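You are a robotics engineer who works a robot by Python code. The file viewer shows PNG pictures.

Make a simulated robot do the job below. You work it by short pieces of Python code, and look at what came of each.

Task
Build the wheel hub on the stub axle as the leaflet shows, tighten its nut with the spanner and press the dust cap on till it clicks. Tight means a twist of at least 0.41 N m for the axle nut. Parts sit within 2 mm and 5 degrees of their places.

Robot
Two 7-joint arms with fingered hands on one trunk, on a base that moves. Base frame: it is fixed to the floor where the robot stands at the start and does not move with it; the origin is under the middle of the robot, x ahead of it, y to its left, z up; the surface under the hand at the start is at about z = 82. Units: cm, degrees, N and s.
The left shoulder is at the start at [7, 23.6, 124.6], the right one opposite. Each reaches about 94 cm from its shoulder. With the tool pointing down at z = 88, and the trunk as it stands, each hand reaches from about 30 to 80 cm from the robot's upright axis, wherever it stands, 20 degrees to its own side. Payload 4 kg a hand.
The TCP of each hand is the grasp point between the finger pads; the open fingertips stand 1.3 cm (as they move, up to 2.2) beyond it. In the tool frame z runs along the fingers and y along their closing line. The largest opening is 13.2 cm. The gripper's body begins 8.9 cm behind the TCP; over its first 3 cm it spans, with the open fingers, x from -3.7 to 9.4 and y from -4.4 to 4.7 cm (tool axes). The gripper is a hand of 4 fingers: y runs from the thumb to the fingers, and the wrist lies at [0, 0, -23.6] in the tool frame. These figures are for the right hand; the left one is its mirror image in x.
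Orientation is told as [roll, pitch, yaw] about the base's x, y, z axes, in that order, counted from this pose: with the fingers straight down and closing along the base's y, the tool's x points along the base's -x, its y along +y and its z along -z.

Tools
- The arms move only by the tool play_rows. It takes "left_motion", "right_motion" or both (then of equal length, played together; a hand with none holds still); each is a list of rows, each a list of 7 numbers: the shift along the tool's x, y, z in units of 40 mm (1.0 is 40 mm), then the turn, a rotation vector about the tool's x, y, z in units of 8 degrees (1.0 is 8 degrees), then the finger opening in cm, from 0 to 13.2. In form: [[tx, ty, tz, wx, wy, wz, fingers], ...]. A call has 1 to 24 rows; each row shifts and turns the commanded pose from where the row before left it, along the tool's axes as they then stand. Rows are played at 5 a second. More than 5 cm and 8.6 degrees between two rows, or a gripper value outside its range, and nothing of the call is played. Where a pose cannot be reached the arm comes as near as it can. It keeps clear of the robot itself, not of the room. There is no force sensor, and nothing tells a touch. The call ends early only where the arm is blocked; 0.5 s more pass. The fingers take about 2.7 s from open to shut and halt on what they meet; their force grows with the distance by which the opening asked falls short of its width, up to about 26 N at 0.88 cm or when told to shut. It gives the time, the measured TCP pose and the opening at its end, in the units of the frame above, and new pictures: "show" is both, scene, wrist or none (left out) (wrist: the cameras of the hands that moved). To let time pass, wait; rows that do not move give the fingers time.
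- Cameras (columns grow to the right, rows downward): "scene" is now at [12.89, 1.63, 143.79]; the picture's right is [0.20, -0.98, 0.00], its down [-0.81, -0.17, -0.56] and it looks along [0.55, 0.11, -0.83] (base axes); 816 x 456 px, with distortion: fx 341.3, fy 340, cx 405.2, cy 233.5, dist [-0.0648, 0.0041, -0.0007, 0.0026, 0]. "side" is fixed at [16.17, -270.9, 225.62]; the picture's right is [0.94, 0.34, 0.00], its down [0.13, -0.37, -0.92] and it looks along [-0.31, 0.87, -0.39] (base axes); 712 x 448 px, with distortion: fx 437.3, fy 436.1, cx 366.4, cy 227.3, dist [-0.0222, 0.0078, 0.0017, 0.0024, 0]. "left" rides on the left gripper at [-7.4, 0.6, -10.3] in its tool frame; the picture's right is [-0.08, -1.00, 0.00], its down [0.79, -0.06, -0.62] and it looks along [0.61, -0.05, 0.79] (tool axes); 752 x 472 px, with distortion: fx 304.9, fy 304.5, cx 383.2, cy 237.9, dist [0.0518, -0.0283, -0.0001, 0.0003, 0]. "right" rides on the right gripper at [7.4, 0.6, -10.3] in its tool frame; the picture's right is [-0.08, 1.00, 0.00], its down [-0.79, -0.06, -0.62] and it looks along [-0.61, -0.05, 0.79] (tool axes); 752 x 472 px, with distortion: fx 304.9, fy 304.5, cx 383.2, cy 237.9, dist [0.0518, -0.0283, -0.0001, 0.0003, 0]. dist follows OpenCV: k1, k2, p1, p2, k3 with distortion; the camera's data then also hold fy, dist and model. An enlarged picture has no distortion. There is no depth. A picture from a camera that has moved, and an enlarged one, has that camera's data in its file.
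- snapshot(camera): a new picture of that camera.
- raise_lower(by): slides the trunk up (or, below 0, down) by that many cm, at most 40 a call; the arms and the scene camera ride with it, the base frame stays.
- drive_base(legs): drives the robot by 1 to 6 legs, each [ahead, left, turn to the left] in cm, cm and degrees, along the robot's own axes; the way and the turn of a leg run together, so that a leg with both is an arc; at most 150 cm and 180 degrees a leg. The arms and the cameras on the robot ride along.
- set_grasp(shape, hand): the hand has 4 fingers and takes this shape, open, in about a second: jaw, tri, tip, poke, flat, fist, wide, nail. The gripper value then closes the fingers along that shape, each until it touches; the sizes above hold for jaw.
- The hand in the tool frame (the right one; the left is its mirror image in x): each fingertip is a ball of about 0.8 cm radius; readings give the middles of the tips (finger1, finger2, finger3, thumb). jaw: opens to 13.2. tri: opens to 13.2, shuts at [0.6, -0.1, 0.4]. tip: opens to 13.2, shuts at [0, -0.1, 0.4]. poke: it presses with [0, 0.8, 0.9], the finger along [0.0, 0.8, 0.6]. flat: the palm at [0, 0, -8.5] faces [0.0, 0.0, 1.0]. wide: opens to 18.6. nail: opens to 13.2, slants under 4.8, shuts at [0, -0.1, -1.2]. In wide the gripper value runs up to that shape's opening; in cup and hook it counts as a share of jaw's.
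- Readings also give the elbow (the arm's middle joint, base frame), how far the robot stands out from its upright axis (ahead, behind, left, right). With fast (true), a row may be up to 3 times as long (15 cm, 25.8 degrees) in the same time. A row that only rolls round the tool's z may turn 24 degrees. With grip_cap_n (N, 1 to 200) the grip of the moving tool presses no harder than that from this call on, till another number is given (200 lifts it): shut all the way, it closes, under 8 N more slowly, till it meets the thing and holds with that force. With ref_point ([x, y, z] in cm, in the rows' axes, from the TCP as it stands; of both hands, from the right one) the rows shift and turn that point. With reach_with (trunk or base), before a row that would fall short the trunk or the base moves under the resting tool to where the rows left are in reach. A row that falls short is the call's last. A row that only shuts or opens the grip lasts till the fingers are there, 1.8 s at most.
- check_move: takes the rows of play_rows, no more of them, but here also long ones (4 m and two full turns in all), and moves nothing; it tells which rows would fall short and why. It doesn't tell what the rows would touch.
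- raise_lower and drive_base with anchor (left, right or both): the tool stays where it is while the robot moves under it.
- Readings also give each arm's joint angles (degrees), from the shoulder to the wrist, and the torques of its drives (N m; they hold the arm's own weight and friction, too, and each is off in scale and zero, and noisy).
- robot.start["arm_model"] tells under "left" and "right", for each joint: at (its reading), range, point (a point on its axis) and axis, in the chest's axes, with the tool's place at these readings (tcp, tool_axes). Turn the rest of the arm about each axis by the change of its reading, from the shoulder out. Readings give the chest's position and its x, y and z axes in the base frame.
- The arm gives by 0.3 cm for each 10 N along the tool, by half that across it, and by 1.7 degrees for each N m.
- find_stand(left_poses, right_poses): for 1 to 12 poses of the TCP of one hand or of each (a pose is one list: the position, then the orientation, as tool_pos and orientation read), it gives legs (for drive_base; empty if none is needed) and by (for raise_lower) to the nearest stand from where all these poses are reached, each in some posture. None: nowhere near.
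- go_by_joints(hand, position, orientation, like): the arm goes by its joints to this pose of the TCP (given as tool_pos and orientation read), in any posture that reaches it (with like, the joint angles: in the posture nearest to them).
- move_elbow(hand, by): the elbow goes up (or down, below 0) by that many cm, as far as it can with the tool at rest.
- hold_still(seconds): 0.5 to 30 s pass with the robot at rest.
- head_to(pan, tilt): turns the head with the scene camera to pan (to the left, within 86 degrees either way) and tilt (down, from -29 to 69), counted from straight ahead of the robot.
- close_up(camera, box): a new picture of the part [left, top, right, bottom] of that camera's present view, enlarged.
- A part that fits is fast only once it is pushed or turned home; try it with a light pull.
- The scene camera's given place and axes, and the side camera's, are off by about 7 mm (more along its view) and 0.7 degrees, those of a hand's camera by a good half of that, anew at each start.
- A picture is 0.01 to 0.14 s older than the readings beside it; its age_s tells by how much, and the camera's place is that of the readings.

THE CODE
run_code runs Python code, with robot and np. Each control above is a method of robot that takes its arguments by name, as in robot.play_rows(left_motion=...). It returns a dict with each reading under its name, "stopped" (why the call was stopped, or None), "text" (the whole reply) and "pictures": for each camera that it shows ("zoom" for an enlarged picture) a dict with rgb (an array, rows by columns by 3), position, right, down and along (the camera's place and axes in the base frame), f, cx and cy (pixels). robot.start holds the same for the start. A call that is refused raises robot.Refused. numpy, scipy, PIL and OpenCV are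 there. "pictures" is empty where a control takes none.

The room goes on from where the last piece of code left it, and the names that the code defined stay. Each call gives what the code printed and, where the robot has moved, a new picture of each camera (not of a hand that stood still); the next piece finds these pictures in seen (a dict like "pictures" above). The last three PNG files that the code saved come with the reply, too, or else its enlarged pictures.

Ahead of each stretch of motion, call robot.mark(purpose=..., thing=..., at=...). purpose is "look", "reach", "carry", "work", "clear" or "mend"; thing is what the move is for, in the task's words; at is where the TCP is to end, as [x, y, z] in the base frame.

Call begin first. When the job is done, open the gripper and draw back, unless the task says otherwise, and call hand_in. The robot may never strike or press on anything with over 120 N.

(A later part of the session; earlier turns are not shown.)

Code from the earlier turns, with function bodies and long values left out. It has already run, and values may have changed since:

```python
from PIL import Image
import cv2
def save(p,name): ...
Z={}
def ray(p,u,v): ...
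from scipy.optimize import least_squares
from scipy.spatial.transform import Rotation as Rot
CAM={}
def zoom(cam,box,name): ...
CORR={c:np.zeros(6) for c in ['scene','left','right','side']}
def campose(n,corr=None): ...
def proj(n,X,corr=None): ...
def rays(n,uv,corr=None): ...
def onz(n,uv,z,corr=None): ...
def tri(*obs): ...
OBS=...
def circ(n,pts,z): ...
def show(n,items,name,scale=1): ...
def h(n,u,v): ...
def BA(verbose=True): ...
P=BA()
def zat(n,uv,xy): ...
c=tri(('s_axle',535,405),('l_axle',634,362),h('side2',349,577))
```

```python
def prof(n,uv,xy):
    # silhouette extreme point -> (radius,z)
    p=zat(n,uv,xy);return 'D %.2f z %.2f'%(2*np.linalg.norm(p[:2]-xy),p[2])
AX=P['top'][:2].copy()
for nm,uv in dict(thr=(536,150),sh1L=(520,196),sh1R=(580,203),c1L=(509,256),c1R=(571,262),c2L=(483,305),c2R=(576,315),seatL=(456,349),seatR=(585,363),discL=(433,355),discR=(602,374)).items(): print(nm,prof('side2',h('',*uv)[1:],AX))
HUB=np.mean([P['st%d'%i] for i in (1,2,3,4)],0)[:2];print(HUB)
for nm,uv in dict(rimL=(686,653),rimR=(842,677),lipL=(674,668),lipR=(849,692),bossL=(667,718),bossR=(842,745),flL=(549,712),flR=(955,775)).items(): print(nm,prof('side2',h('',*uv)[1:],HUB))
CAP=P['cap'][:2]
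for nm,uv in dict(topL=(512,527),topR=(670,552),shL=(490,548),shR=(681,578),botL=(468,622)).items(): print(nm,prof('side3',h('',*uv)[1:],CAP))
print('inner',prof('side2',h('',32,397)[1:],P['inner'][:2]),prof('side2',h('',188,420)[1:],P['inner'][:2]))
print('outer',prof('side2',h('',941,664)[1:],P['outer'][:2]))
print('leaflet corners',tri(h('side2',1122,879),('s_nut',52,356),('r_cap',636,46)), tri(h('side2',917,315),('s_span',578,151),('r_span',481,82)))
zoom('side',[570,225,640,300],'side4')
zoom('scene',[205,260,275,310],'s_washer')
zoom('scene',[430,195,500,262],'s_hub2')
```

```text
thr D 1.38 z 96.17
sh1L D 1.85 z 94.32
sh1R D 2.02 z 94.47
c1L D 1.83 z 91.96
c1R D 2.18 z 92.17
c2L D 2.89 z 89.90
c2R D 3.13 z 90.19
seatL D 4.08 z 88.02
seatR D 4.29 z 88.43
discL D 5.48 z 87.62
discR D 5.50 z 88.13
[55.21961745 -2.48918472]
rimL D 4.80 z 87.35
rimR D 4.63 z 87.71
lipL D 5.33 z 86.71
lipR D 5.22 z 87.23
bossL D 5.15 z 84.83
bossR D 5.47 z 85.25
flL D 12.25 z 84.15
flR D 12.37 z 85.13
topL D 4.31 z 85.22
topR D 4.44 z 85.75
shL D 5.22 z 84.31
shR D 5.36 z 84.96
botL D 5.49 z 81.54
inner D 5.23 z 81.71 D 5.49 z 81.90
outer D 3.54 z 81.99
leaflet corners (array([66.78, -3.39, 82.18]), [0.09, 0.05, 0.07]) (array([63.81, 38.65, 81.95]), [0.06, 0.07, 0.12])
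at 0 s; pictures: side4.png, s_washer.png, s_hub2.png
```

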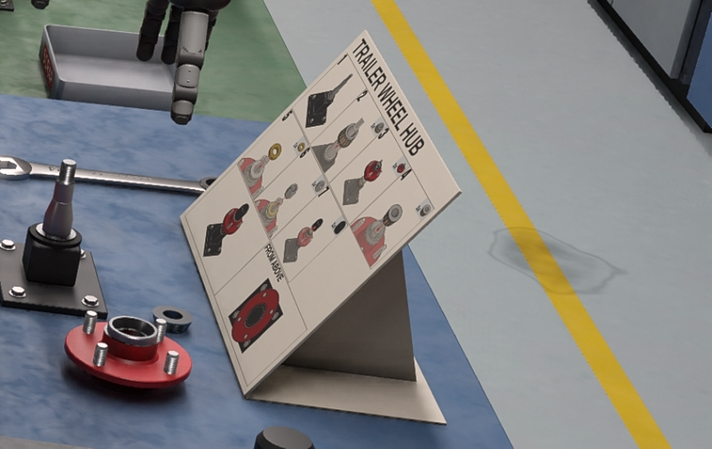

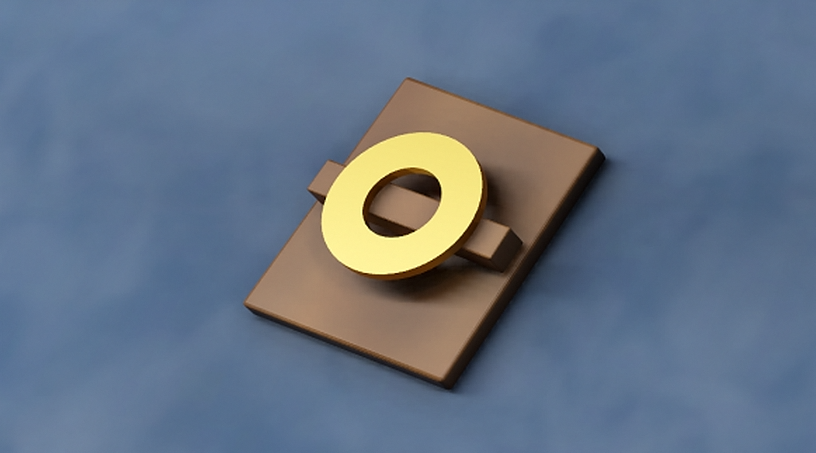

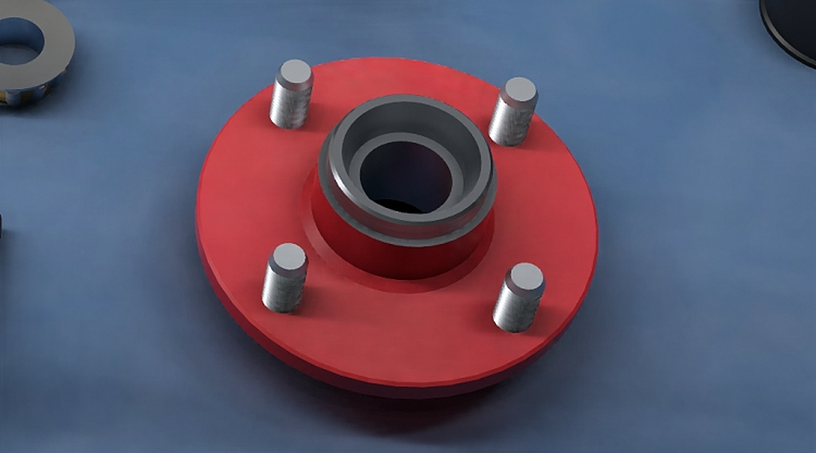

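```python
R0=np.diag([-1.,1,-1])
def Rof(o): return Rot.from_euler('xyz',o,degrees=True).as_matrix()@R0
def Oof(R): return Rot.from_matrix(R@R0).as_euler('xyz',degrees=True)
ST=dict(robot.start);GR={'left':13.2,'right':13.2}
def upd(r):
    ST.update({k:v for k,v in r.items() if k!='pictures'});return r
def pose(hd): return np.array(ST[hd+'_tool_pos'],float),Rof(ST[hd+'_orientation'])
def rows_from(p,R,seq):
    rows=[]
    for q,Q,g in seq:
        rows.append([float(v) for v in np.r_[R.T@(q-p)/4,np.degrees(Rot.from_matrix(R.T@Q).as_rotvec())/8,g]]);p,R=q,Q
    return rows
from scipy.interpolate import PchipInterpolator
def path(hd,wps,n=None,v=3.5,w=7.0,g0=None,ease=True):
    # wps: list of (pos, [r,p,y], opening); smooth path through them
    p,R=pose(hd);o=np.array(ST[hd+'_orientation'],float)
    K=[np.r_[p,o,GR[hd] if g0 is None else g0]]
    for q,oo,g in wps: K.append(np.r_[q,oo,g].astype(float))
    K=np.array(K);K[0,5]+=360*np.round((K[1,5]-K[0,5])/360)
    d=np.diff(K,axis=0);L=np.maximum.reduce([np.linalg.norm(d[:,:3],axis=1)/v,np.linalg.norm(d[:,3:6],axis=1)/w,np.abs(d[:,6])/1.0,np.full(len(d),.3)])
    s=np.r_[0,np.cumsum(L)];F=PchipInterpolator(s,K)
    ss=np.linspace(0,s[-1],400);dd=np.diff(F(ss),axis=0)
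    a=np.r_[0,np.cumsum(np.maximum.reduce([np.linalg.norm(dd[:,:3],axis=1)/v,np.linalg.norm(dd[:,3:6],axis=1)/w,np.abs(dd[:,6])/1.0])+1e-9)]
    if n is None: n=int(np.ceil(a[-1]))+(2 if ease and a[-1]>2 else 0)
    n=max(n,1);wt=np.ones(n)
    if ease and n>=4: wt[0]=.5;wt[-1]=.3;wt[-2]=.7
    t=np.cumsum(wt)/wt.sum()*a[-1]
    return rows_from(p,R,[(k[:3],Rof(k[3:6]),float(np.clip(k[6],0,13.2))) for k in F(np.interp(t,a,ss))])
def rep(hd):
    print(hd,ST[hd+'_tool_pos'],ST[hd+'_orientation'],'gap',ST[hd+'_finger_gap'],'\n  tips',ST[hd+'_fingertips'],'\n  q',ST[hd+'_joint angles'],'tq',ST[hd+'_joint torques'],'elbow',ST[hd+'_elbow'])
def play(left=None,right=None,quiet=False,**kw):
    N=len(left or right)
    for i in range(0,N,24):
        a={}
        if left: a['left_motion']=left[i:i+24]
        if right: a['right_motion']=right[i:i+24]
        r=upd(robot.play_rows(**a,**kw))
        if left: GR['left']=a['left_motion'][-1][6]
        if right: GR['right']=a['right_motion'][-1][6]
        if r['stopped']: print('STOPPED',r['stopped'],r['text']);break
    if not quiet:
        print('t',ST['time_s'],'chest',ST['chest position'],'rows',N)
        if left: rep('left')
        if right: rep('right')
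    return r
def chk(hd,wps):
    p,R=pose(hd);rows=rows_from(p,R,[(np.array(q,float),Rof(o),g) for q,o,g in wps])
    r=robot.check_move(**{hd+'_motion':rows});print(r['text']);return r
chk('left',[([35.4,20.9,90],[0,0,0],8),([35.4,20.9,83.1],[0,0,0],8),([35.4,20.9,100],[0,0,0],8),([48.2,16.9,100],[0,0,0],8),([48.2,16.9,89.6],[0,0,0],8)])
chk('right',[([55.2,-2.5,92],[0,0,6],8),([55.2,-2.5,86.5],[0,0,6],8),([55.2,-2.5,104],[0,0,6],8),([48.2,16.9,104],[0,0,4],8),([48.2,16.9,93],[0,0,4],8)])
chk('right',[([83,-13.8,100],[0,0,0],8),([83,-13.8,83.1],[0,0,0],8)])
print(robot.find_stand(right_poses=[[83,-13.8,83.1,0,0,0],[48.2,16.9,98,0,0,0]])['text'])
```

```text
every row is in reach
left fingertips at the last pose, as now bent (base frame): [[50.5, 24.3, 89.3], [48.2, 24.3, 89.2], [45.9, 24.3, 89.2], [48.3, 9.3, 89.3]]
right hand would fall short: row 4, 5 (row 4: the arm would meet the other arm; short by 0.4 cm and 0.0 degrees; the last pose is in reach with the trunk moved by 10.0 cm; with reach_with the robot looks for a place from which the rows are in reach)
right fingertips at the last pose, as now bent (base frame): [[45.3, 24.2, 92.6], [47.6, 24.3, 92.6], [49.9, 24.5, 92.6], [48.6, 9.5, 92.7]]
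right hand would fall short: row 1, 2 (row 1: joint 3 at its end (1 is at the shoulder); short by 16.1 cm and 0.0 degrees; no clear posture reaches the last pose from here; it does with the base 20.0 cm ahead and 0.0 to the left; with reach_with the robot looks for a place from which the rows are in reach)
right fingertips at the last pose, as now bent (base frame): [[80.6, -6.4, 82.7], [82.9, -6.4, 82.7], [85.2, -6.4, 82.7], [82.9, -21.3, 82.7]]
legs: [[22.5, 15.0, 0.0]]
by: 0.0
at 0 s; pictures: scene, side
```

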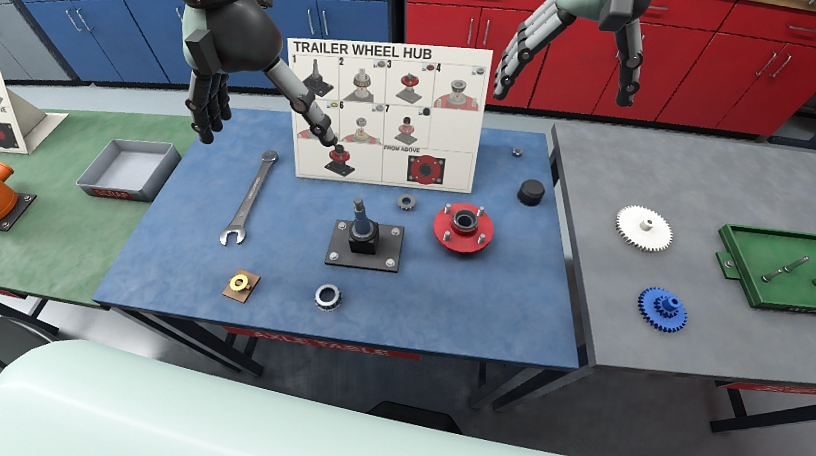

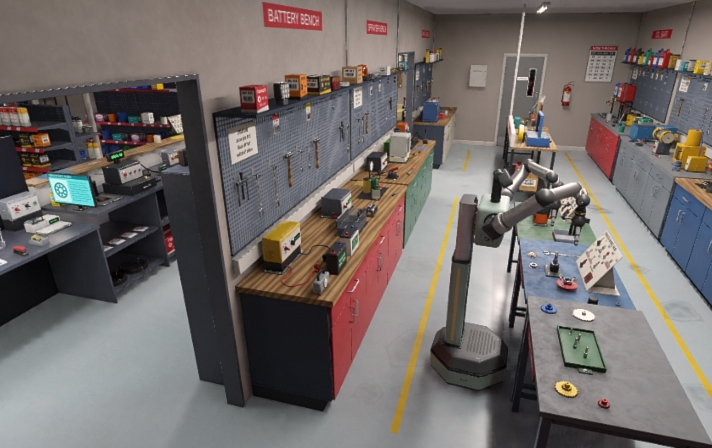

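```python
zoom('side',[410,255,590,420],'side5')
zoom('scene',[170,290,640,456],'s_legs')
zoom('left',[330,150,752,300],'l_base')
```

```text
at 0 s; pictures: side5.png, s_legs.png, l_base.png
```

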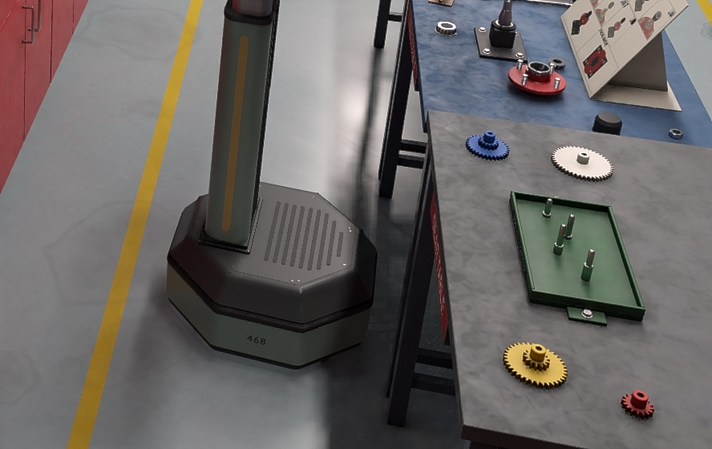

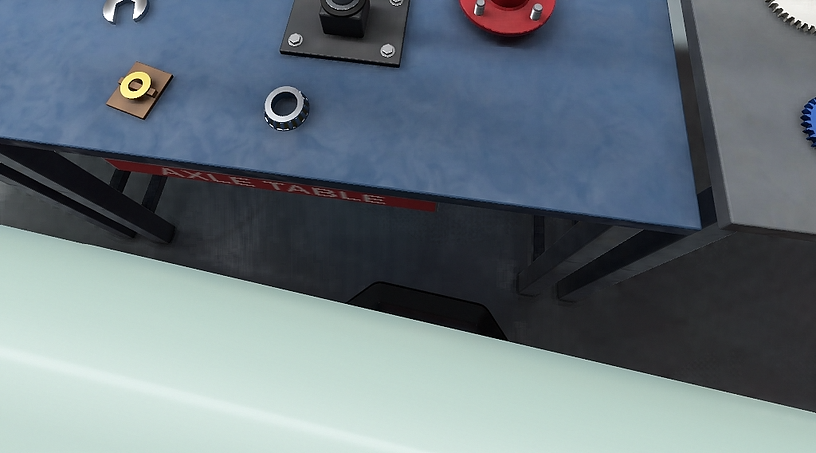

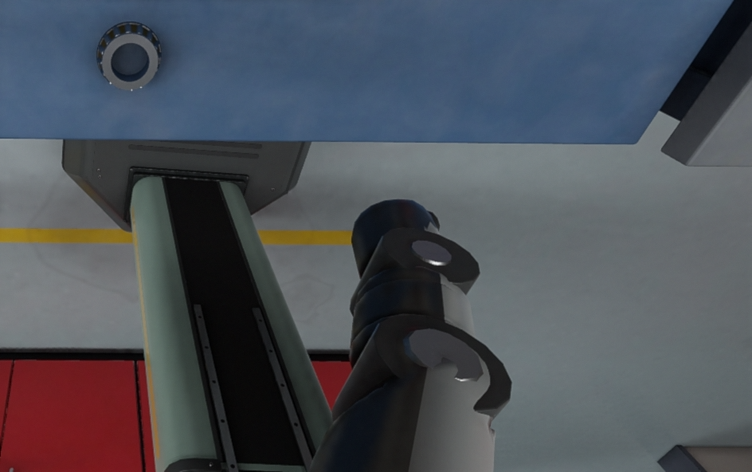

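```python
print('legs',onz('s_legs',[(520,293),(560,298),(172,241),(135,236)],0).round(1))
print('table corners',onz('s_legs',[(698,227),(0,139)],81.75).round(1))
print('base front',onz('s_legs',[(379,283),(484,306)],15).round(1))
AM=robot.start['arm_model']
def fk(hd,q):
    m=AM[hd];R=np.eye(3);t=np.zeros(3);ax=[];pt=[]
    for i in range(7):
        a=R@np.array(m['axis'][i]);a/=np.linalg.norm(a);p=R@np.array(m['point'][i])+t;ax.append(a);pt.append(p)
        Q=Rot.from_rotvec(a*np.radians(q[i]-m['at'][i])).as_matrix();R=Q@R;t=Q@(t-p)+p
    T=np.array(m['tool_axes']).T;U,_,Vt=np.linalg.svd(T)
    return R@np.array(m['tcp'])+t,R@U@Vt,np.array(ax),np.array(pt)
def ik(hd,p,R,q0,free7=True,it=60):
    lim=np.array(AM[hd]['range'],float);lo,hi=lim[:,0]+2,lim[:,1]-2
    if free7: lo[6],hi[6]=-900,900
    def f(q):
        a,A,_,_=fk(hd,q);return np.r_[a-p,np.degrees(Rot.from_matrix(A@R.T).as_rotvec())*.5,(q-q0)*.002]
    def J(q):
        a,A,ax,pt=fk(hd,q);return np.r_[np.cross(ax,a-pt).T*np.pi/180,ax.T*.5,np.eye(7)*.002]
    s=least_squares(f,np.clip(q0,lo+.01,hi-.01),jac=J,bounds=(lo,hi),max_nfev=it)
    return s.x,np.linalg.norm(s.fun[:6])
def tochest(stand,p,R):
    x,y,th,dz=stand;C=Rot.from_euler('z',th,degrees=True).as_matrix()
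    return C.T@(np.array(p,float)-[x,y,124.65+dz])-[.4,0,0],C.T@R
SP0=onz('s_span',(327,378),82.8);SP1=onz('s_span',(470,66),83.0);print('spanner',SP0,SP1)
TG=[('left','inner',[35.4,20.9,83.1],0),('left','axle',[48.2,16.9,101],0),('left','seat',[48.2,16.9,89.6],0),('left','washer',[34.2,38.8,83.6],-90),('left','span',list((SP0+SP1)/2),0),('left','outer',[60.75,10.7,83.2],0),
('right','hub',[55.2,-2.5,86.5],6),('right','axle',[48.2,16.9,104],4),('right','outer',[60.75,10.7,83.2],0),('right','nut',[83,-13.8,83.1],0),('right','nutup',[83,-13.8,92],0),('right','cap',[68.9,-17,84],0)]
for stand in [(5,0,30,-10),(8,5,22,-10),(10,5,25,-5),(12,5,15,-15),(12,8,20,0),(15,8,15,-10)]:
    out=[]
    for hd,nm,p,yaw in TG:
        q,e=ik(hd,*tochest(stand,p,Rof([0,0,yaw])),np.array(AM[hd]['at']));out.append('%s %s %.1f %s'%(hd[0],nm,e,q.round().astype(int).tolist()))
    print(stand);print('   '+'\n   '.join(out))
```

```text
legs [[ 32.6 -20.5   0. ]
 [ 33.4 -29.5   0. ]
 [ 27.3  62.6   0. ]
 [ 26.6  71.9   0. ]]
table corners [[ 31.4 -25.5  81.8]
 [ 25.5  51.6  81.8]]
base front [[ 26.7  10.8  15. ]
 [ 26.8 -11.1  15. ]]
spanner [44.25068653 45.39578123 82.8       ] [68.63021975 47.67275642 83.        ]
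(5, 0, 30, -10)
   l inner 0.0 [114, 12, -115, 125, -61, 9, -100]
   l axle 0.0 [131, -1, -110, 93, -67, 40, -115]
   l seat 0.0 [119, -2, -114, 97, -62, 26, -111]
   l washer 0.0 [124, 33, -135, 122, -55, 12, -219]
   l span 0.0 [109, 5, -143, 60, -51, 41, -149]
   l outer 1.7 [95, -21, -100, 49, -82, 10, -139]
   r hub 0.0 [125, 53, -128, 127, -70, 11, 93]
   r axle 0.0 [131, 21, -105, 107, -79, 37, 110]
   r outer 0.0 [111, 31, -122, 101, -66, 14, 97]
   r nut 0.0 [111, 43, -142, 61, -65, 31, 47]
   r nutup 0.0 [121, 41, -145, 59, -73, 37, 43]
   r cap 0.0 [128, 67, -140, 102, -74, 11, 60]
(8, 5, 22, -10)
   l inner 0.0 [114, 13, -113, 135, -61, 5, -83]
   l axle 0.0 [132, 6, -105, 106, -68, 37, -101]
   l seat 0.0 [120, 4, -111, 109, -63, 22, -97]
   l washer 0.0 [124, 44, -131, 137, -62, 5, -206]
   l span 0.0 [114, 23, -134, 85, -58, 25, -142]
   l outer 0.0 [110, -18, -122, 70, -59, 31, -110]
   r hub 0.0 [124, 49, -127, 130, -69, 11, 92]
   r axle 0.0 [132, 19, -101, 113, -77, 38, 112]
   r outer 0.0 [111, 28, -121, 105, -66, 13, 97]
   r nut 0.0 [111, 39, -140, 63, -64, 31, 46]
   r nutup 0.0 [120, 37, -143, 62, -72, 36, 42]
   r cap 0.0 [126, 62, -139, 103, -71, 12, 58]
(10, 5, 25, -5)
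   l inner 0.0 [107, 8, -117, 134, -61, -4, -85]
   l axle 0.0 [127, 4, -105, 110, -65, 31, -97]
   l seat 0.0 [114, 0, -112, 110, -61, 16, -96]
   l washer 0.0 [116, 40, -134, 136, -58, -3, -208]
   l span 0.0 [108, 20, -134, 84, -54, 21, -141]
   l outer 0.0 [104, -21, -122, 70, -59, 24, -111]
   r hub 0.0 [120, 53, -131, 134, -66, 1, 95]
   r axle 0.0 [128, 22, -102, 121, -73, 31, 121]
   r outer 0.0 [107, 31, -123, 110, -62, 6, 101]
   r nut 0.0 [109, 47, -139, 72, -60, 23, 50]
   r nutup 0.0 [120, 47, -141, 74, -69, 27, 47]
   r cap 0.0 [124, 70, -141, 108, -69, 5, 59]
(12, 5, 15, -15)
   l inner 3.0 [104, 22, -92, 142, -82, 14, -74]
   l axle 0.0 [139, 17, -102, 117, -70, 43, -93]
   l seat 0.0 [127, 15, -107, 123, -65, 26, -87]
   l washer 3.7 [121, 63, -115, 142, -82, 16, -209]
   l span 0.0 [124, 40, -134, 102, -65, 21, -139]
   l outer 0.0 [116, -3, -115, 90, -63, 26, -101]
   r hub 0.0 [128, 41, -118, 132, -70, 19, 97]
   r axle 0.0 [136, 10, -94, 107, -80, 44, 110]
   r outer 0.0 [115, 19, -114, 107, -68, 19, 101]
   r nut 0.0 [116, 33, -136, 69, -68, 31, 49]
   r nutup 0.0 [124, 29, -139, 65, -75, 39, 43]
   r cap 0.0 [129, 55, -134, 108, -74, 17, 63]
(12, 8, 20, 0)
   l inner 0.0 [98, 5, -121, 134, -62, -14, -77]
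   l axle 0.0 [122, 4, -106, 117, -63, 22, -87]
   l seat 0.0 [108, 0, -115, 114, -60, 7, -89]
   l washer 0.0 [107, 41, -137, 139, -56, -16, -202]
   l span 0.0 [104, 28, -134, 93, -52, 11, -136]
   l outer 0.0 [99, -18, -124, 75, -56, 18, -104]
   r hub 0.0 [112, 49, -133, 133, -61, -6, 91]
   r axle 0.0 [123, 19, -103, 127, -69, 24, 124]
   r outer 0.0 [101, 27, -125, 109, -59, 0, 99]
   r nut 0.0 [102, 43, -138, 70, -55, 21, 50]
   r nutup 0.0 [113, 45, -139, 74, -63, 24, 48]
   r cap 0.0 [115, 64, -143, 106, -59, 3, 57]
(15, 8, 15, -10)
   l inner 3.2 [96, 11, -97, 142, -82, 3, -65]
   l axle 0.0 [134, 14, -99, 124, -66, 36, -81]
   l seat 0.0 [121, 10, -107, 127, -62, 18, -78]
   l washer 5.8 [101, 60, -107, 142, -82, 5, -204]
   l span 0.0 [119, 42, -133, 110, -62, 13, -132]
   l outer 0.0 [111, -6, -115, 93, -61, 19, -95]
   r hub 0.0 [124, 45, -123, 140, -67, 9, 99]
   r axle 0.0 [132, 15, -92, 121, -74, 39, 122]
   r outer 0.0 [112, 23, -117, 115, -65, 10, 105]
   r nut 0.0 [114, 41, -136, 79, -64, 23, 51]
   r nutup 0.0 [123, 39, -137, 78, -72, 30, 48]
   r cap 0.0 [127, 62, -137, 114, -71, 10, 62]
at 0 s; pictures: none, as the robot has not moved
```

```python
robot.mark(purpose='reach',thing='stand at the axle table from which all parts are in reach',at=[38.8,45.1,116.3])
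r=upd(robot.drive_base(legs=[[10.0,5.6,22]]));print(r['text'])
```

```text
time_s: 2.0
left_tool_pos: [39.77, 45.29, 116.24]
left_orientation: [-0.2, 0.2, 20.9]
left_finger_gap: 13.2
left_shape: jaw
left_fingertips: [[-2.27, 7.42, 0.5], [0.01, 7.44, 0.53], [2.29, 7.38, 0.49], [-0.08, -7.61, 0.44]]
left_joint angles: [148.5, 45.0, -119.8, 120.8, -83.8, 40.8, -112.7]
left_joint torques: [13.06, -5.97, 8.06, -4.63, -0.01, 0.06, -0.02]
left_elbow: [13.24, 58.71, 146.41]
right_tool_pos: [62.23, 17.3, 119.36]
right_orientation: [-0.2, 0.1, 20.9]
right_finger_gap: 13.2
right_shape: jaw
right_fingertips: [[2.24, 7.38, 0.44], [0.03, 7.44, 0.49], [-2.34, 7.32, 0.53], [0.01, -7.5, 0.43]]
right_joint angles: [137.1, 15.6, -115.8, 86.7, -83.8, 45.3, 62.9]
right_joint torques: [16.42, 1.62, 6.79, -6.63, 0.1, 0.07, -0.17]
right_elbow: [49.25, -9.6, 148.53]
trunk travel left (down, up): [-72.5, 21.5]
robot x, y, heading: [8.82, 7.07, 20.9]
stands out: [58.8, 28.8, 54.3, 37.8]
chest position: [9.43, 7.77, 124.56]
chest axes: [[0.9342, 0.3566, -0.004], [-0.3566, 0.9342, -0.0017], [0.0032, 0.0031, 1.0]]
head pan, tilt: [11.5, 55.8]
at 2 s; pictures: scene, right, left, side
```

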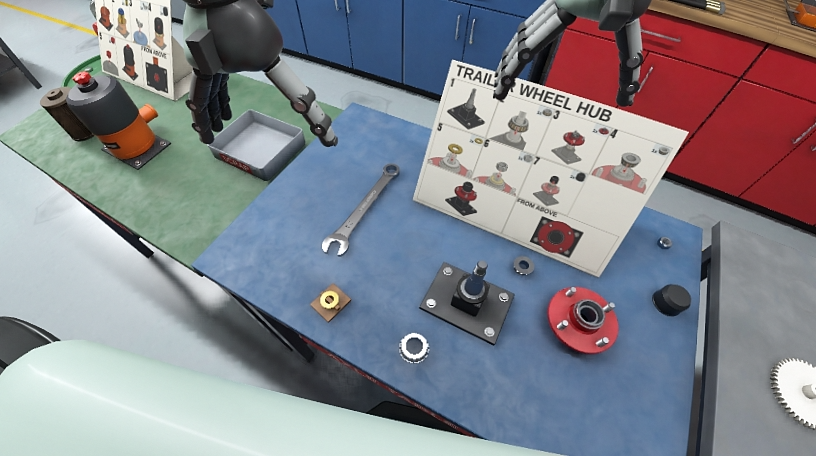

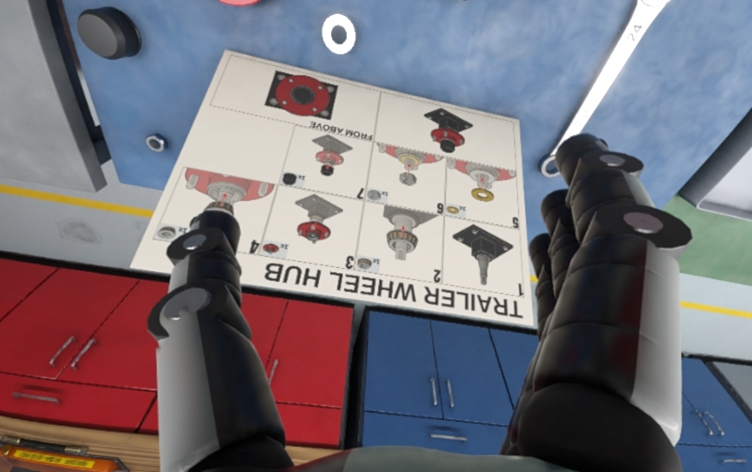

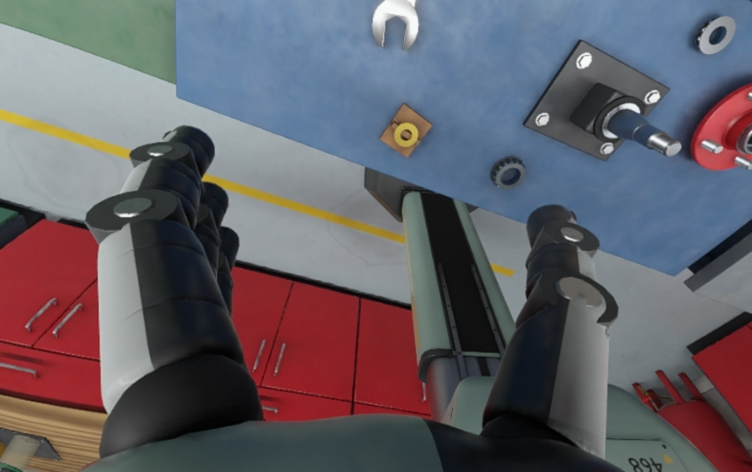

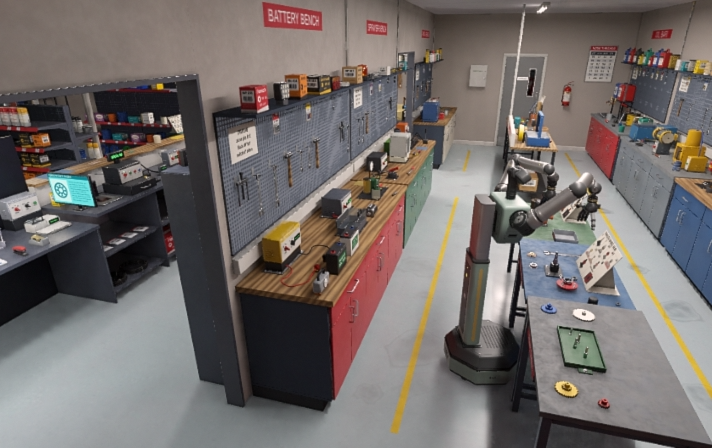

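```python
def look(cam,X,half,name,p=None):
    p=p or robot.snapshot(camera=cam)['pictures'][cam]
    d=np.array(X,float)-p['position'];c=np.array([d@p['right'],d@p['down'],d@p['along']])
    x,y=c[:2]/c[2];k1,k2,p1,p2,k3=p['dist'];r2=x*x+y*y;s=1+k1*r2+k2*r2*r2
    u=p['cx']+p['f']*(x*s+2*p1*x*y+p2*(r2+2*x*x));v=p['cy']+p['fy']*(y*s+p1*(r2+2*y*y)+2*p2*x*y)
    H,W=p['rgb'].shape[:2];hh=half*p['f']/c[2];hw=hh*W/H
    if cam=='side': u-=2.3;v-=1.5
    return zoom(cam,[max(0,u-hw),max(0,v-hh),min(W,u+hw),min(H,v+hh)],name)
def marks(n,keys=None):
    H,W=Z[n]['rgb'].shape[:2]
    print(n,{k:proj(n,X).round(0).tolist() for k,X in P.items() if 0<proj(n,X)[0]<W and 0<proj(n,X)[1]<H})
look('scene',[48,17,88],10,'s2_axle');look('scene',[57,0,85],9,'s2_hub');look('left',[48,17,88],9,'l2_axle')
for n in ['s2_axle','s2_hub','l2_axle']: marks(n)
```

```text
s2_axle {'st1': [803.0, 212.0], 'st3': [771.0, 345.0], 'outer': [605.0, 114.0], 'inner': [177.0, 431.0], 'top': [443.0, 112.0], 'bnl': [243.0, 259.0], 'bnr': [473.0, 373.0], 'bfl': [309.0, 134.0], 'bfr': [529.0, 236.0]}
s2_hub {'st1': [391.0, 145.0], 'st2': [566.0, 217.0], 'st3': [356.0, 292.0], 'st4': [541.0, 372.0], 'outer': [172.0, 37.0], 'bnr': [27.0, 323.0], 'bfr': [87.0, 172.0]}
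l2_axle {'st3': [678.0, 329.0], 'inner': [17.0, 412.0], 'top': [531.0, 330.0], 'bnl': [121.0, 234.0], 'bnr': [326.0, 329.0], 'bfl': [253.0, 48.0], 'bfr': [471.0, 165.0]}
at 2 s; pictures: s2_axle.png, s2_hub.png, l2_axle.png
```

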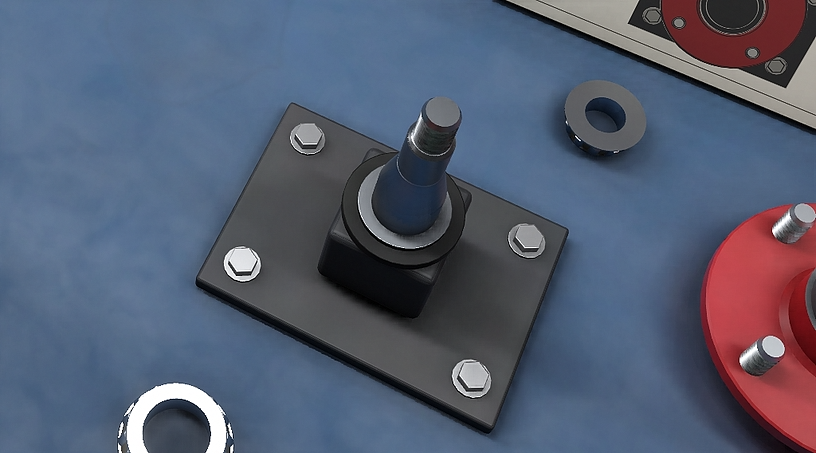

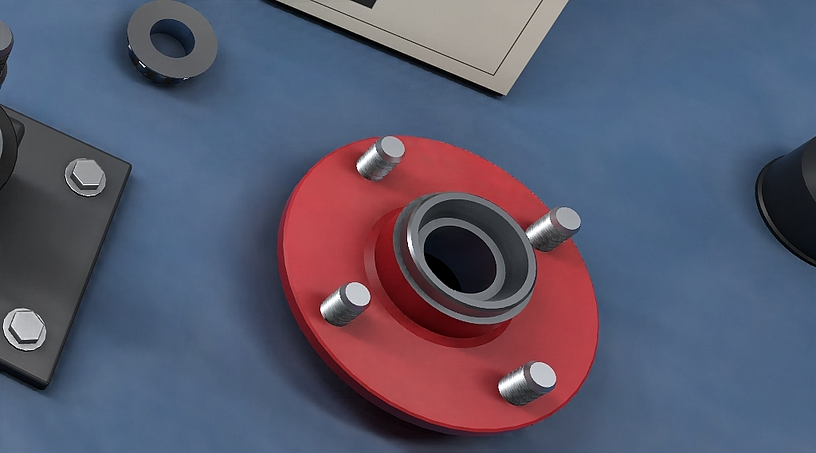

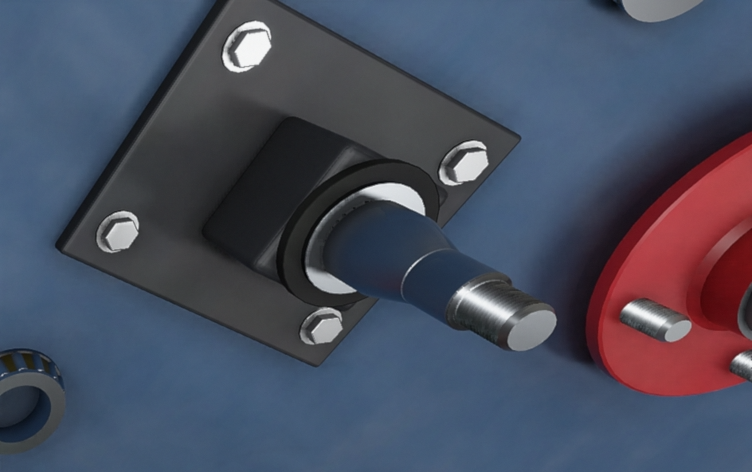

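```python
look('scene',[35,30,83],8,'s2_brg');look('left',[35,30,83],7,'l2_brg');look('scene',[75,-15,84],7,'s2_nut')
for n in ['s2_brg','l2_brg','s2_nut']: marks(n)
```

```text
s2_brg {'washer': [197.0, 99.0], 'inner': [623.0, 332.0], 'bnl': [708.0, 111.0]}
l2_brg {'washer': [95.0, 132.0], 'inner': [621.0, 345.0]}
s2_nut {'st2': [45.0, 402.0], 'cap': [458.0, 352.0], 'nut': [373.0, 35.0]}
at 2 s; pictures: s2_brg.png, l2_brg.png, s2_nut.png
```

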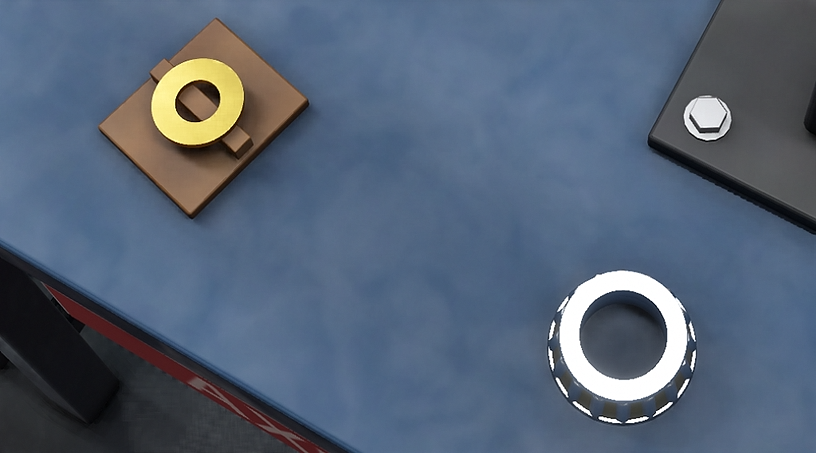

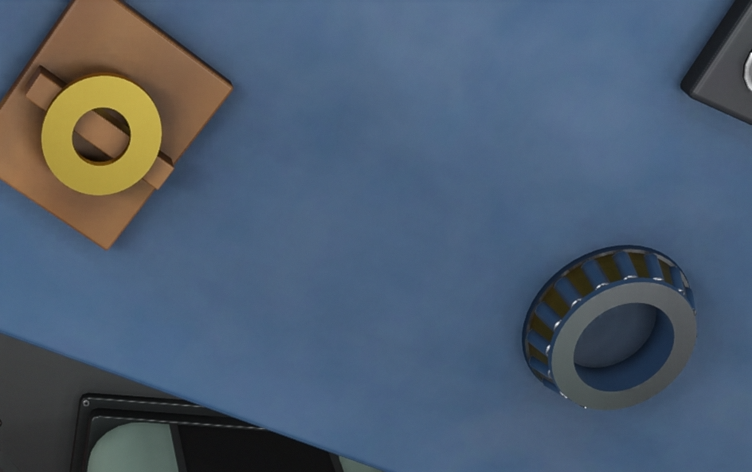

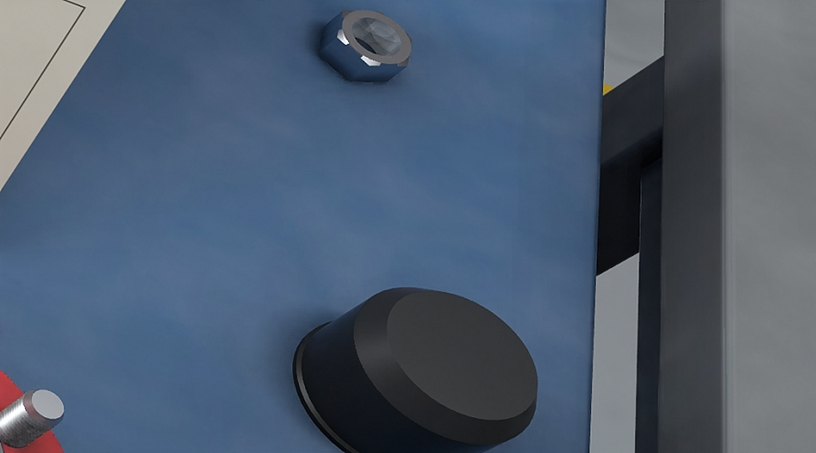

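```python
zoom('right',[60,0,200,165],'r2_nut');zoom('right',[250,0,400,130],'r2_outer');zoom('right',[270,100,530,290],'r2_leaf')
Image.fromarray(Z['r2_leaf']['rgb'][::-1,::-1].astype(np.uint8)).save('r2_leaf.png')
for n in ['r2_nut','r2_outer']: marks(n)
```

```text
r2_nut {'cap': [288.0, 108.0], 'nut': [452.0, 411.0]}
r2_outer {'outer': [428.0, 120.0]}
at 2 s; pictures: r2_nut.png, r2_outer.png, r2_leaf.png
```

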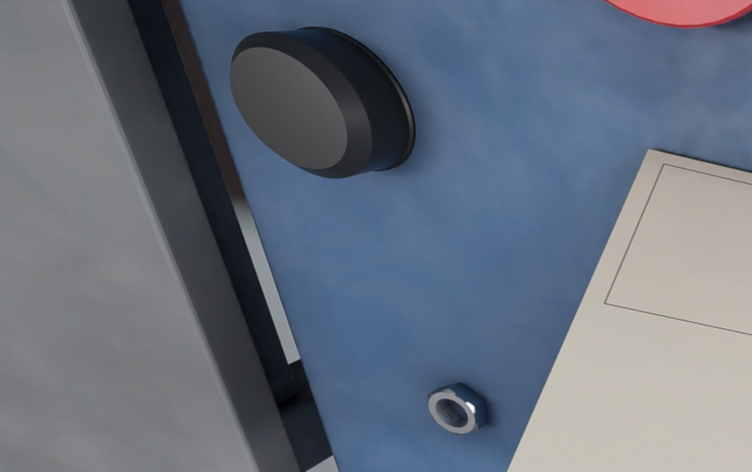

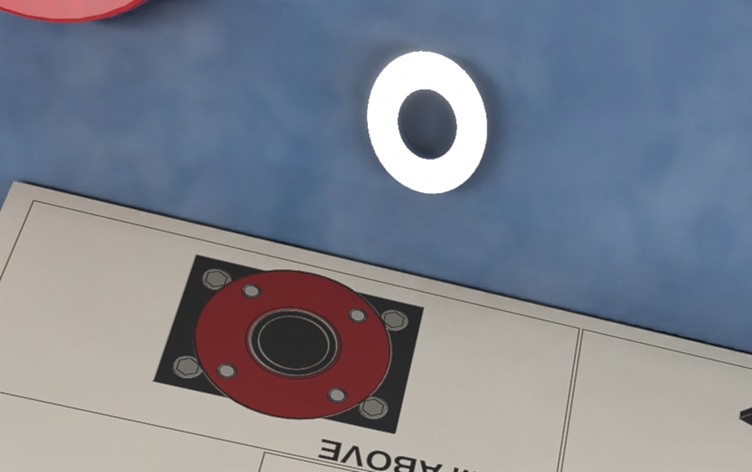

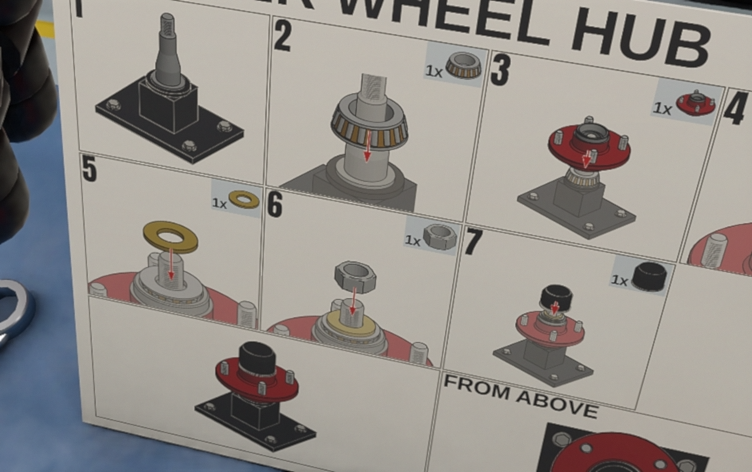

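```python
def add(n,**kw):
    for k,(u,v) in kw.items(): OBS.setdefault(k,[]).append((n,u,v))
add('s2_axle',st1=(803,214),st3=(771,347),outer=(605,116),top=(442,112),bnl=(242,261),bnr=(472,376),bfl=(308,135),bfr=(528,238))
add('s2_hub',st1=(392,147),st2=(567,218),st3=(357,293),st4=(542,374),outer=(172,38))
add('l2_axle',top=(532,330),bnl=(121,235),bnr=(326,329),bfl=(254,47),bfr=(471,163),st3=(678,330))
add('s2_brg',washer=(198,101),inner=(623,335),bnl=(708,114));add('l2_brg',washer=(102,134),inner=(624,344))
add('s2_nut',nut=(376,37),cap=(461,355),st2=(46,404));add('r2_nut',cap=(289,108),nut=(451,411));add('r2_outer',outer=(427,123))
OLD={n for n in Z if n[:2] in('s_','l_','r_')}
CORR['old']=np.zeros(6)
def campose(n,corr=None):
    p=Z[n];corr=corr or CORR;c=corr[CAM[n]]
    if 'R' not in p:
        U,_,Vt=np.linalg.svd(np.stack([p['right'],p['down'],p['along']],1).astype(float));p['R']=U@Vt
    R=p['R'];o=np.array(p['position'],float)+R@c[:3];R=R@Rot.from_rotvec(np.radians(c[3:])).as_matrix()
    if n in OLD:
        Q=Rot.from_rotvec(np.radians(corr['old'][3:])).as_matrix();o=Q@(o-[0,0,120])+[0,0,120]+corr['old'][:3];R=Q@R
    return o,R
def BA(verbose=True):
    names=list(OBS);X0=np.array([tri(*OBS[k])[0] for k in names]);cams=['scene','left','right','side','old']
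    def un(x):
        c={k:x[6*i:6*i+6] for i,k in enumerate(cams)};return c,dict(zip(names,x[30:].reshape(-1,3)))
    def f(x):
        c,P=un(x);r=[];cp={}
        for k in names:
            for n,u,v in OBS[k]:
                if n not in cp: cp[n]=campose(n,c)
                o,R=cp[n];d=(P[k]-o)@R;p=Z[n]
                sig=np.hypot(0.8,0.04*p['f']/d[2])
                r+=[(p['cx']+p['f']*d[0]/d[2]-u)/sig,(p['cy']+p['f']*d[1]/d[2]-v)/sig]
        for k in ['scene','side']: r+=list(c[k]/[.4,.4,.6,.4,.4,.4])
        for k in ['left','right']: r+=list(c[k]/[.22,.22,.3,.25,.25,.25])
        r+=list(c['old']/[.3,.3,.05,.1,.1,.3])
        B=np.array([P[k] for k in ['bnl','bnr','bfl','bfr']]);S=np.array([P['st%d'%i] for i in (1,2,3,4)])
        r+=list((B[:,2]-B[:,2].mean())/.02)+list((S[:,2]-S[:,2].mean())/.02)+list((B[:,:2].mean(0)-P['top'][:2])/.02)
        return np.array(r)
    s=least_squares(f,np.r_[np.concatenate([CORR[k] for k in cams]),X0.ravel()])
    c,P=un(s.x);CORR.update(c)
    if verbose:
        print('cost',s.cost,'n',len(s.fun),'maxres',np.abs(s.fun).max())
        for k in cams:print(k,c[k].round(2))
        print({k:P[k].round(2).tolist() for k in names})
    return P
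P=BA()
HUB=np.mean([P['st%d'%i] for i in (1,2,3,4)],0)[:2];AX=P['top'][:2].copy();print(HUB,AX)
IN=P['inner']
chk('left',[([37,30,100],[0,0,20],10),([IN[0],IN[1],89],[0,0,20],7.5),([IN[0],IN[1],83.1],[0,0,20],7.5),([IN[0],IN[1],101],[0,0,20],7.5),([48.2,16.9,101],[0,0,20],8),([48.2,16.9,89.6],[0,0,20],8)])
chk('right',[([57,3,105],[0,0,10],10),([HUB[0],HUB[1],95],[0,0,6],8),([HUB[0],HUB[1],86.5],[0,0,6],8)]);
```

```text
cost 23.22735387214947 n 186 maxres 1.6876670828850762
scene [ 0.    0.23  0.74 -0.41  0.28 -0.05]
left [ 0.02  0.08 -0.29 -0.17  0.28 -0.05]
right [ 0.04 -0.04 -0.02 -0.42 -0.21 -0.03]
side [ 0.01  0.1  -0.07 -0.23  0.29  0.06]
old [ 0.01  0.02 -0.02 -0.06  0.03 -0.01]
{'st1': [58.3, 1.33, 86.96], 'st2': [59.04, -5.6, 86.95], 'st3': [51.39, 0.63, 86.96], 'st4': [52.12, -6.3, 86.96], 'outer': [60.79, 10.71, 83.15], 'cap': [68.91, -16.96, 85.47], 'nut': [82.95, -13.81, 83.05], 'washer': [34.2, 38.65, 83.35], 'inner': [35.41, 20.84, 83.31], 'top': [48.21, 16.88, 96.97], 'bnl': [43.97, 22.41, 83.27], 'bnr': [44.81, 10.84, 83.27], 'bfl': [51.6, 22.92, 83.27], 'bfr': [52.41, 11.38, 83.26]}
[55.21297497 -2.48630766] [48.20594777 16.88234824]
every row is in reach
left fingertips at the last pose, as now bent (base frame): [[47.7, 24.4, 89.2], [45.5, 23.6, 89.2], [43.4, 22.8, 89.2], [50.7, 9.5, 89.3]]
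every row is in reach
right fingertips at the last pose, as now bent (base frame): [[52.1, 4.4, 86.1], [54.4, 4.7, 86.1], [56.7, 4.9, 86.1], [55.9, -10.1, 86.2]]
at 2 s; pictures: scene, side
```

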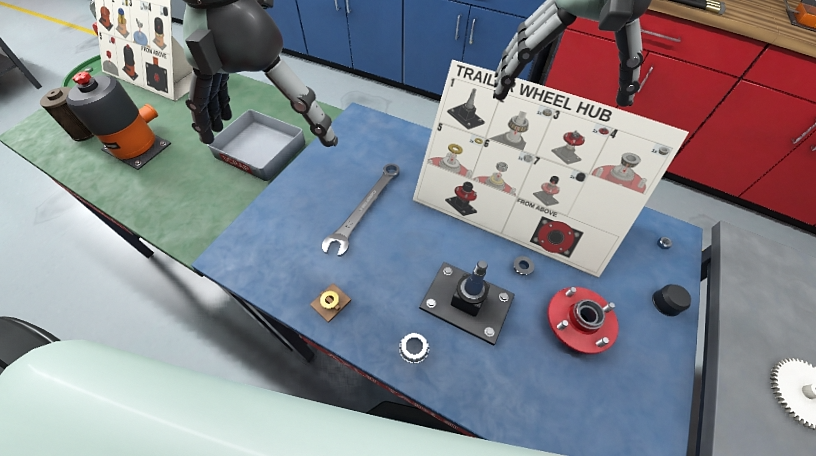

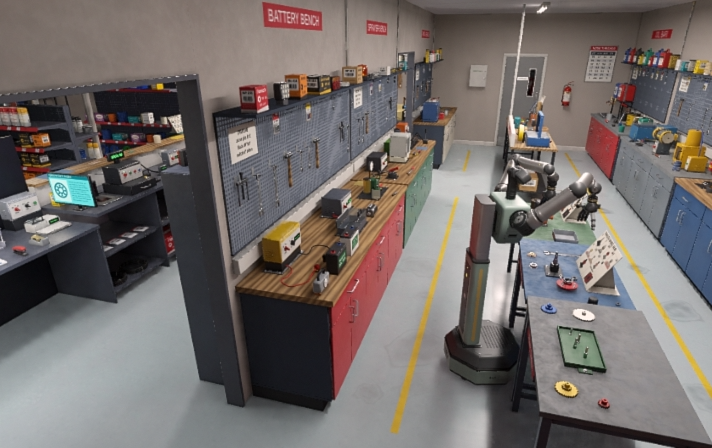

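```python
robot.mark(purpose='reach',thing='inner bearing (left hand), hub (right hand)',at=[IN[0],IN[1],88])
upd(robot.set_grasp(shape='tri',hand='right'));rep('right')
Rh=Rof([0,0,6]);ph=np.r_[HUB,95]-Rh@[0.7,0,0]
L=path('left',[([36.3,26,98],[0,0,24],9.5),([IN[0],IN[1],88],[0,0,25],7.5)],n=14)
Rr=path('right',[([57,0.5,104],[0,0,9],10),(ph,[0,0,6],7.5)],n=14)
play(L,Rr)
```

```text
right [62.27, 17.14, 119.47] [-0.1, 0.0, 20.9] gap 13.21 
  tips [[2.24, 7.38, 0.44], [0.03, 7.44, 0.49], [-2.3, 9.88, -0.89], [0.07, -7.59, 0.43]] 
  q [137.2, 15.7, -115.7, 86.8, -83.8, 45.2, 63.0] tq [16.15, 0.87, 6.19, -6.76, 0.2, 0.14, -0.23] elbow [48.96, -9.54, 148.83]
t 7.0 chest [9.43, 7.41, 124.34] rows 14
left [35.05, 20.83, 88.1] [0.1, 0.5, 24.8] gap 7.49 
  tips [[-2.34, 4.51, 0.47], [0.03, 4.49, 0.52], [2.32, 4.51, 0.51], [0.04, -4.7, 0.45]] 
  q [112.9, 3.7, -121.3, 134.6, -53.2, -2.4, -52.6] tq [14.57, 2.34, 6.78, 0.06, -0.03, 0.03, -0.09] elbow [37.91, 43.15, 136.64]
right [56.02, -2.43, 95.05] [-0.2, 0.2, 6.1] gap 7.52 
  tips [[2.28, 4.51, 0.51], [0.06, 4.52, 0.55], [-2.29, 9.94, -1.03], [0.02, -4.77, 0.42]] 
  q [125.8, 51.1, -130.3, 131.5, -67.9, 9.1, 89.1] tq [11.59, -6.14, 7.03, -2.91, 0.22, 0.11, -0.22] elbow [52.1, -28.64, 136.78]
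at 7 s; pictures: scene, right, left, side
```

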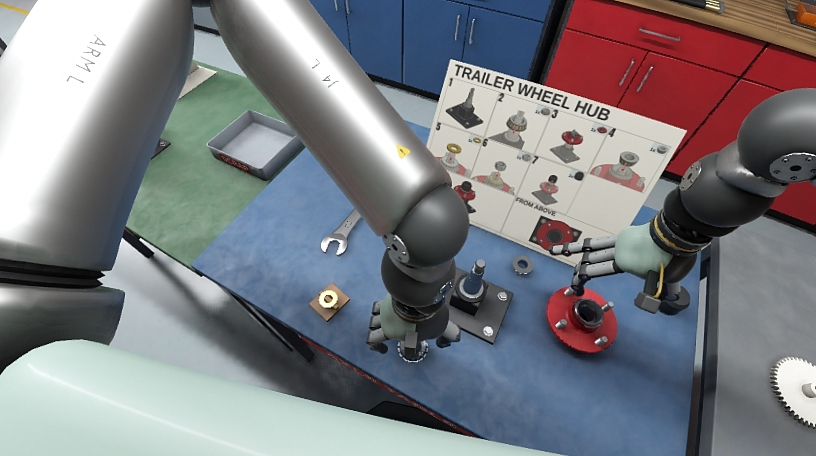

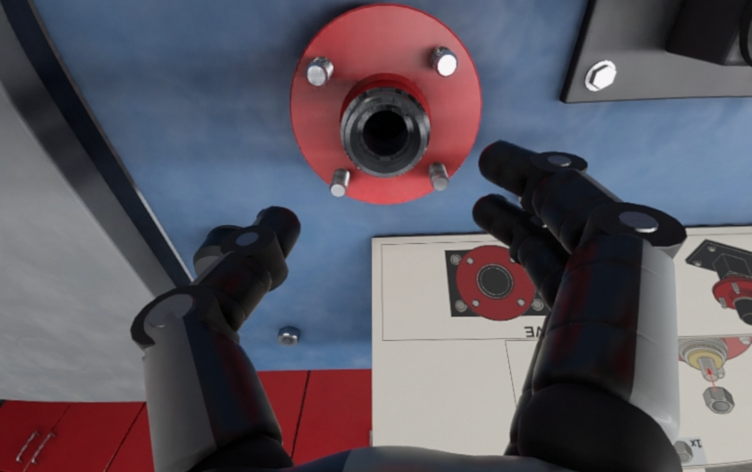

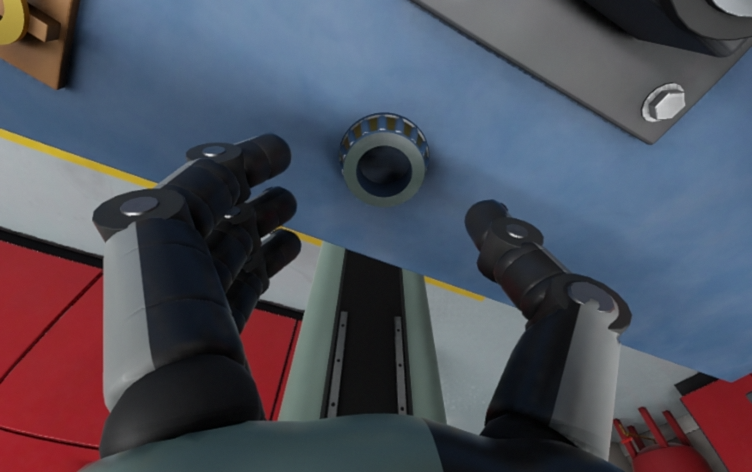

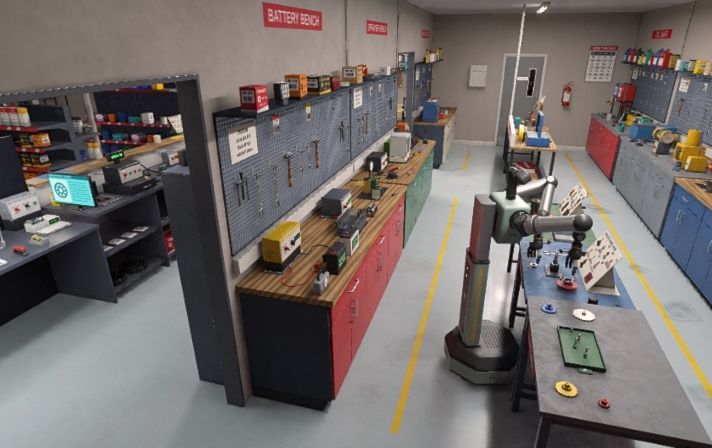

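```python
def camtool(hd):
    r=robot.snapshot(camera=hd);p=r['pictures'][hd];q,R=pose(hd)
    print(hd,'cam in tool',(R.T@(p['position']-q)).round(2),(R.T@p['along']).round(4),(R.T@p['right']).round(4))
camtool('left');camtool('right')
zoom('left',[310,100,460,220],'l3_in');zoom('right',[270,30,500,215],'r3_hub');zoom('left',[600,60,730,150],'l3_b');zoom('right',[540,35,660,115],'r3_b');zoom('right',[240,305,340,370],'r3_nut')
for n in ['l3_in','r3_hub','l3_b','r3_b','r3_nut']: marks(n)
show('l3_in',[(IN[0],IN[1],IN[2],4.37),(IN[0],IN[1],IN[2],3.0),(IN[0],IN[1],81.8,5.3)],'a.png')
show('r3_hub',[(HUB[0],HUB[1],87.55,4.7),(HUB[0],HUB[1],84.8,12.3)]+[P['st%d'%i] for i in (1,2,3,4)],'b.png')
Image.fromarray(np.hstack([cv2.resize(Z[n]['rgb'].astype(np.uint8),None,fx=.5,fy=.5,interpolation=cv2.INTER_AREA) for n in ['l3_b','r3_b','r3_nut']])).save('c.png')
```

```text
left cam in tool [ -7.56   0.58 -10.19] [ 0.6128 -0.0454  0.7889] [-0.0755 -0.9971  0.0014]
right cam in tool [  7.38   0.62 -10.41] [-0.6135 -0.0467  0.7884] [-0.0747  0.9971  0.001 ]
l3_in {'inner': [376.0, 277.0]}
r3_hub {'st1': [514.0, 388.0], 'st2': [249.0, 405.0], 'st3': [527.0, 86.0], 'st4': [194.0, 114.0]}
l3_b {'bnr': [403.0, 237.0]}
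r3_b {'bfr': [381.0, 245.0]}
r3_nut {'nut': [352.0, 250.0]}
at 7 s; pictures: a.png, b.png, c.png
```

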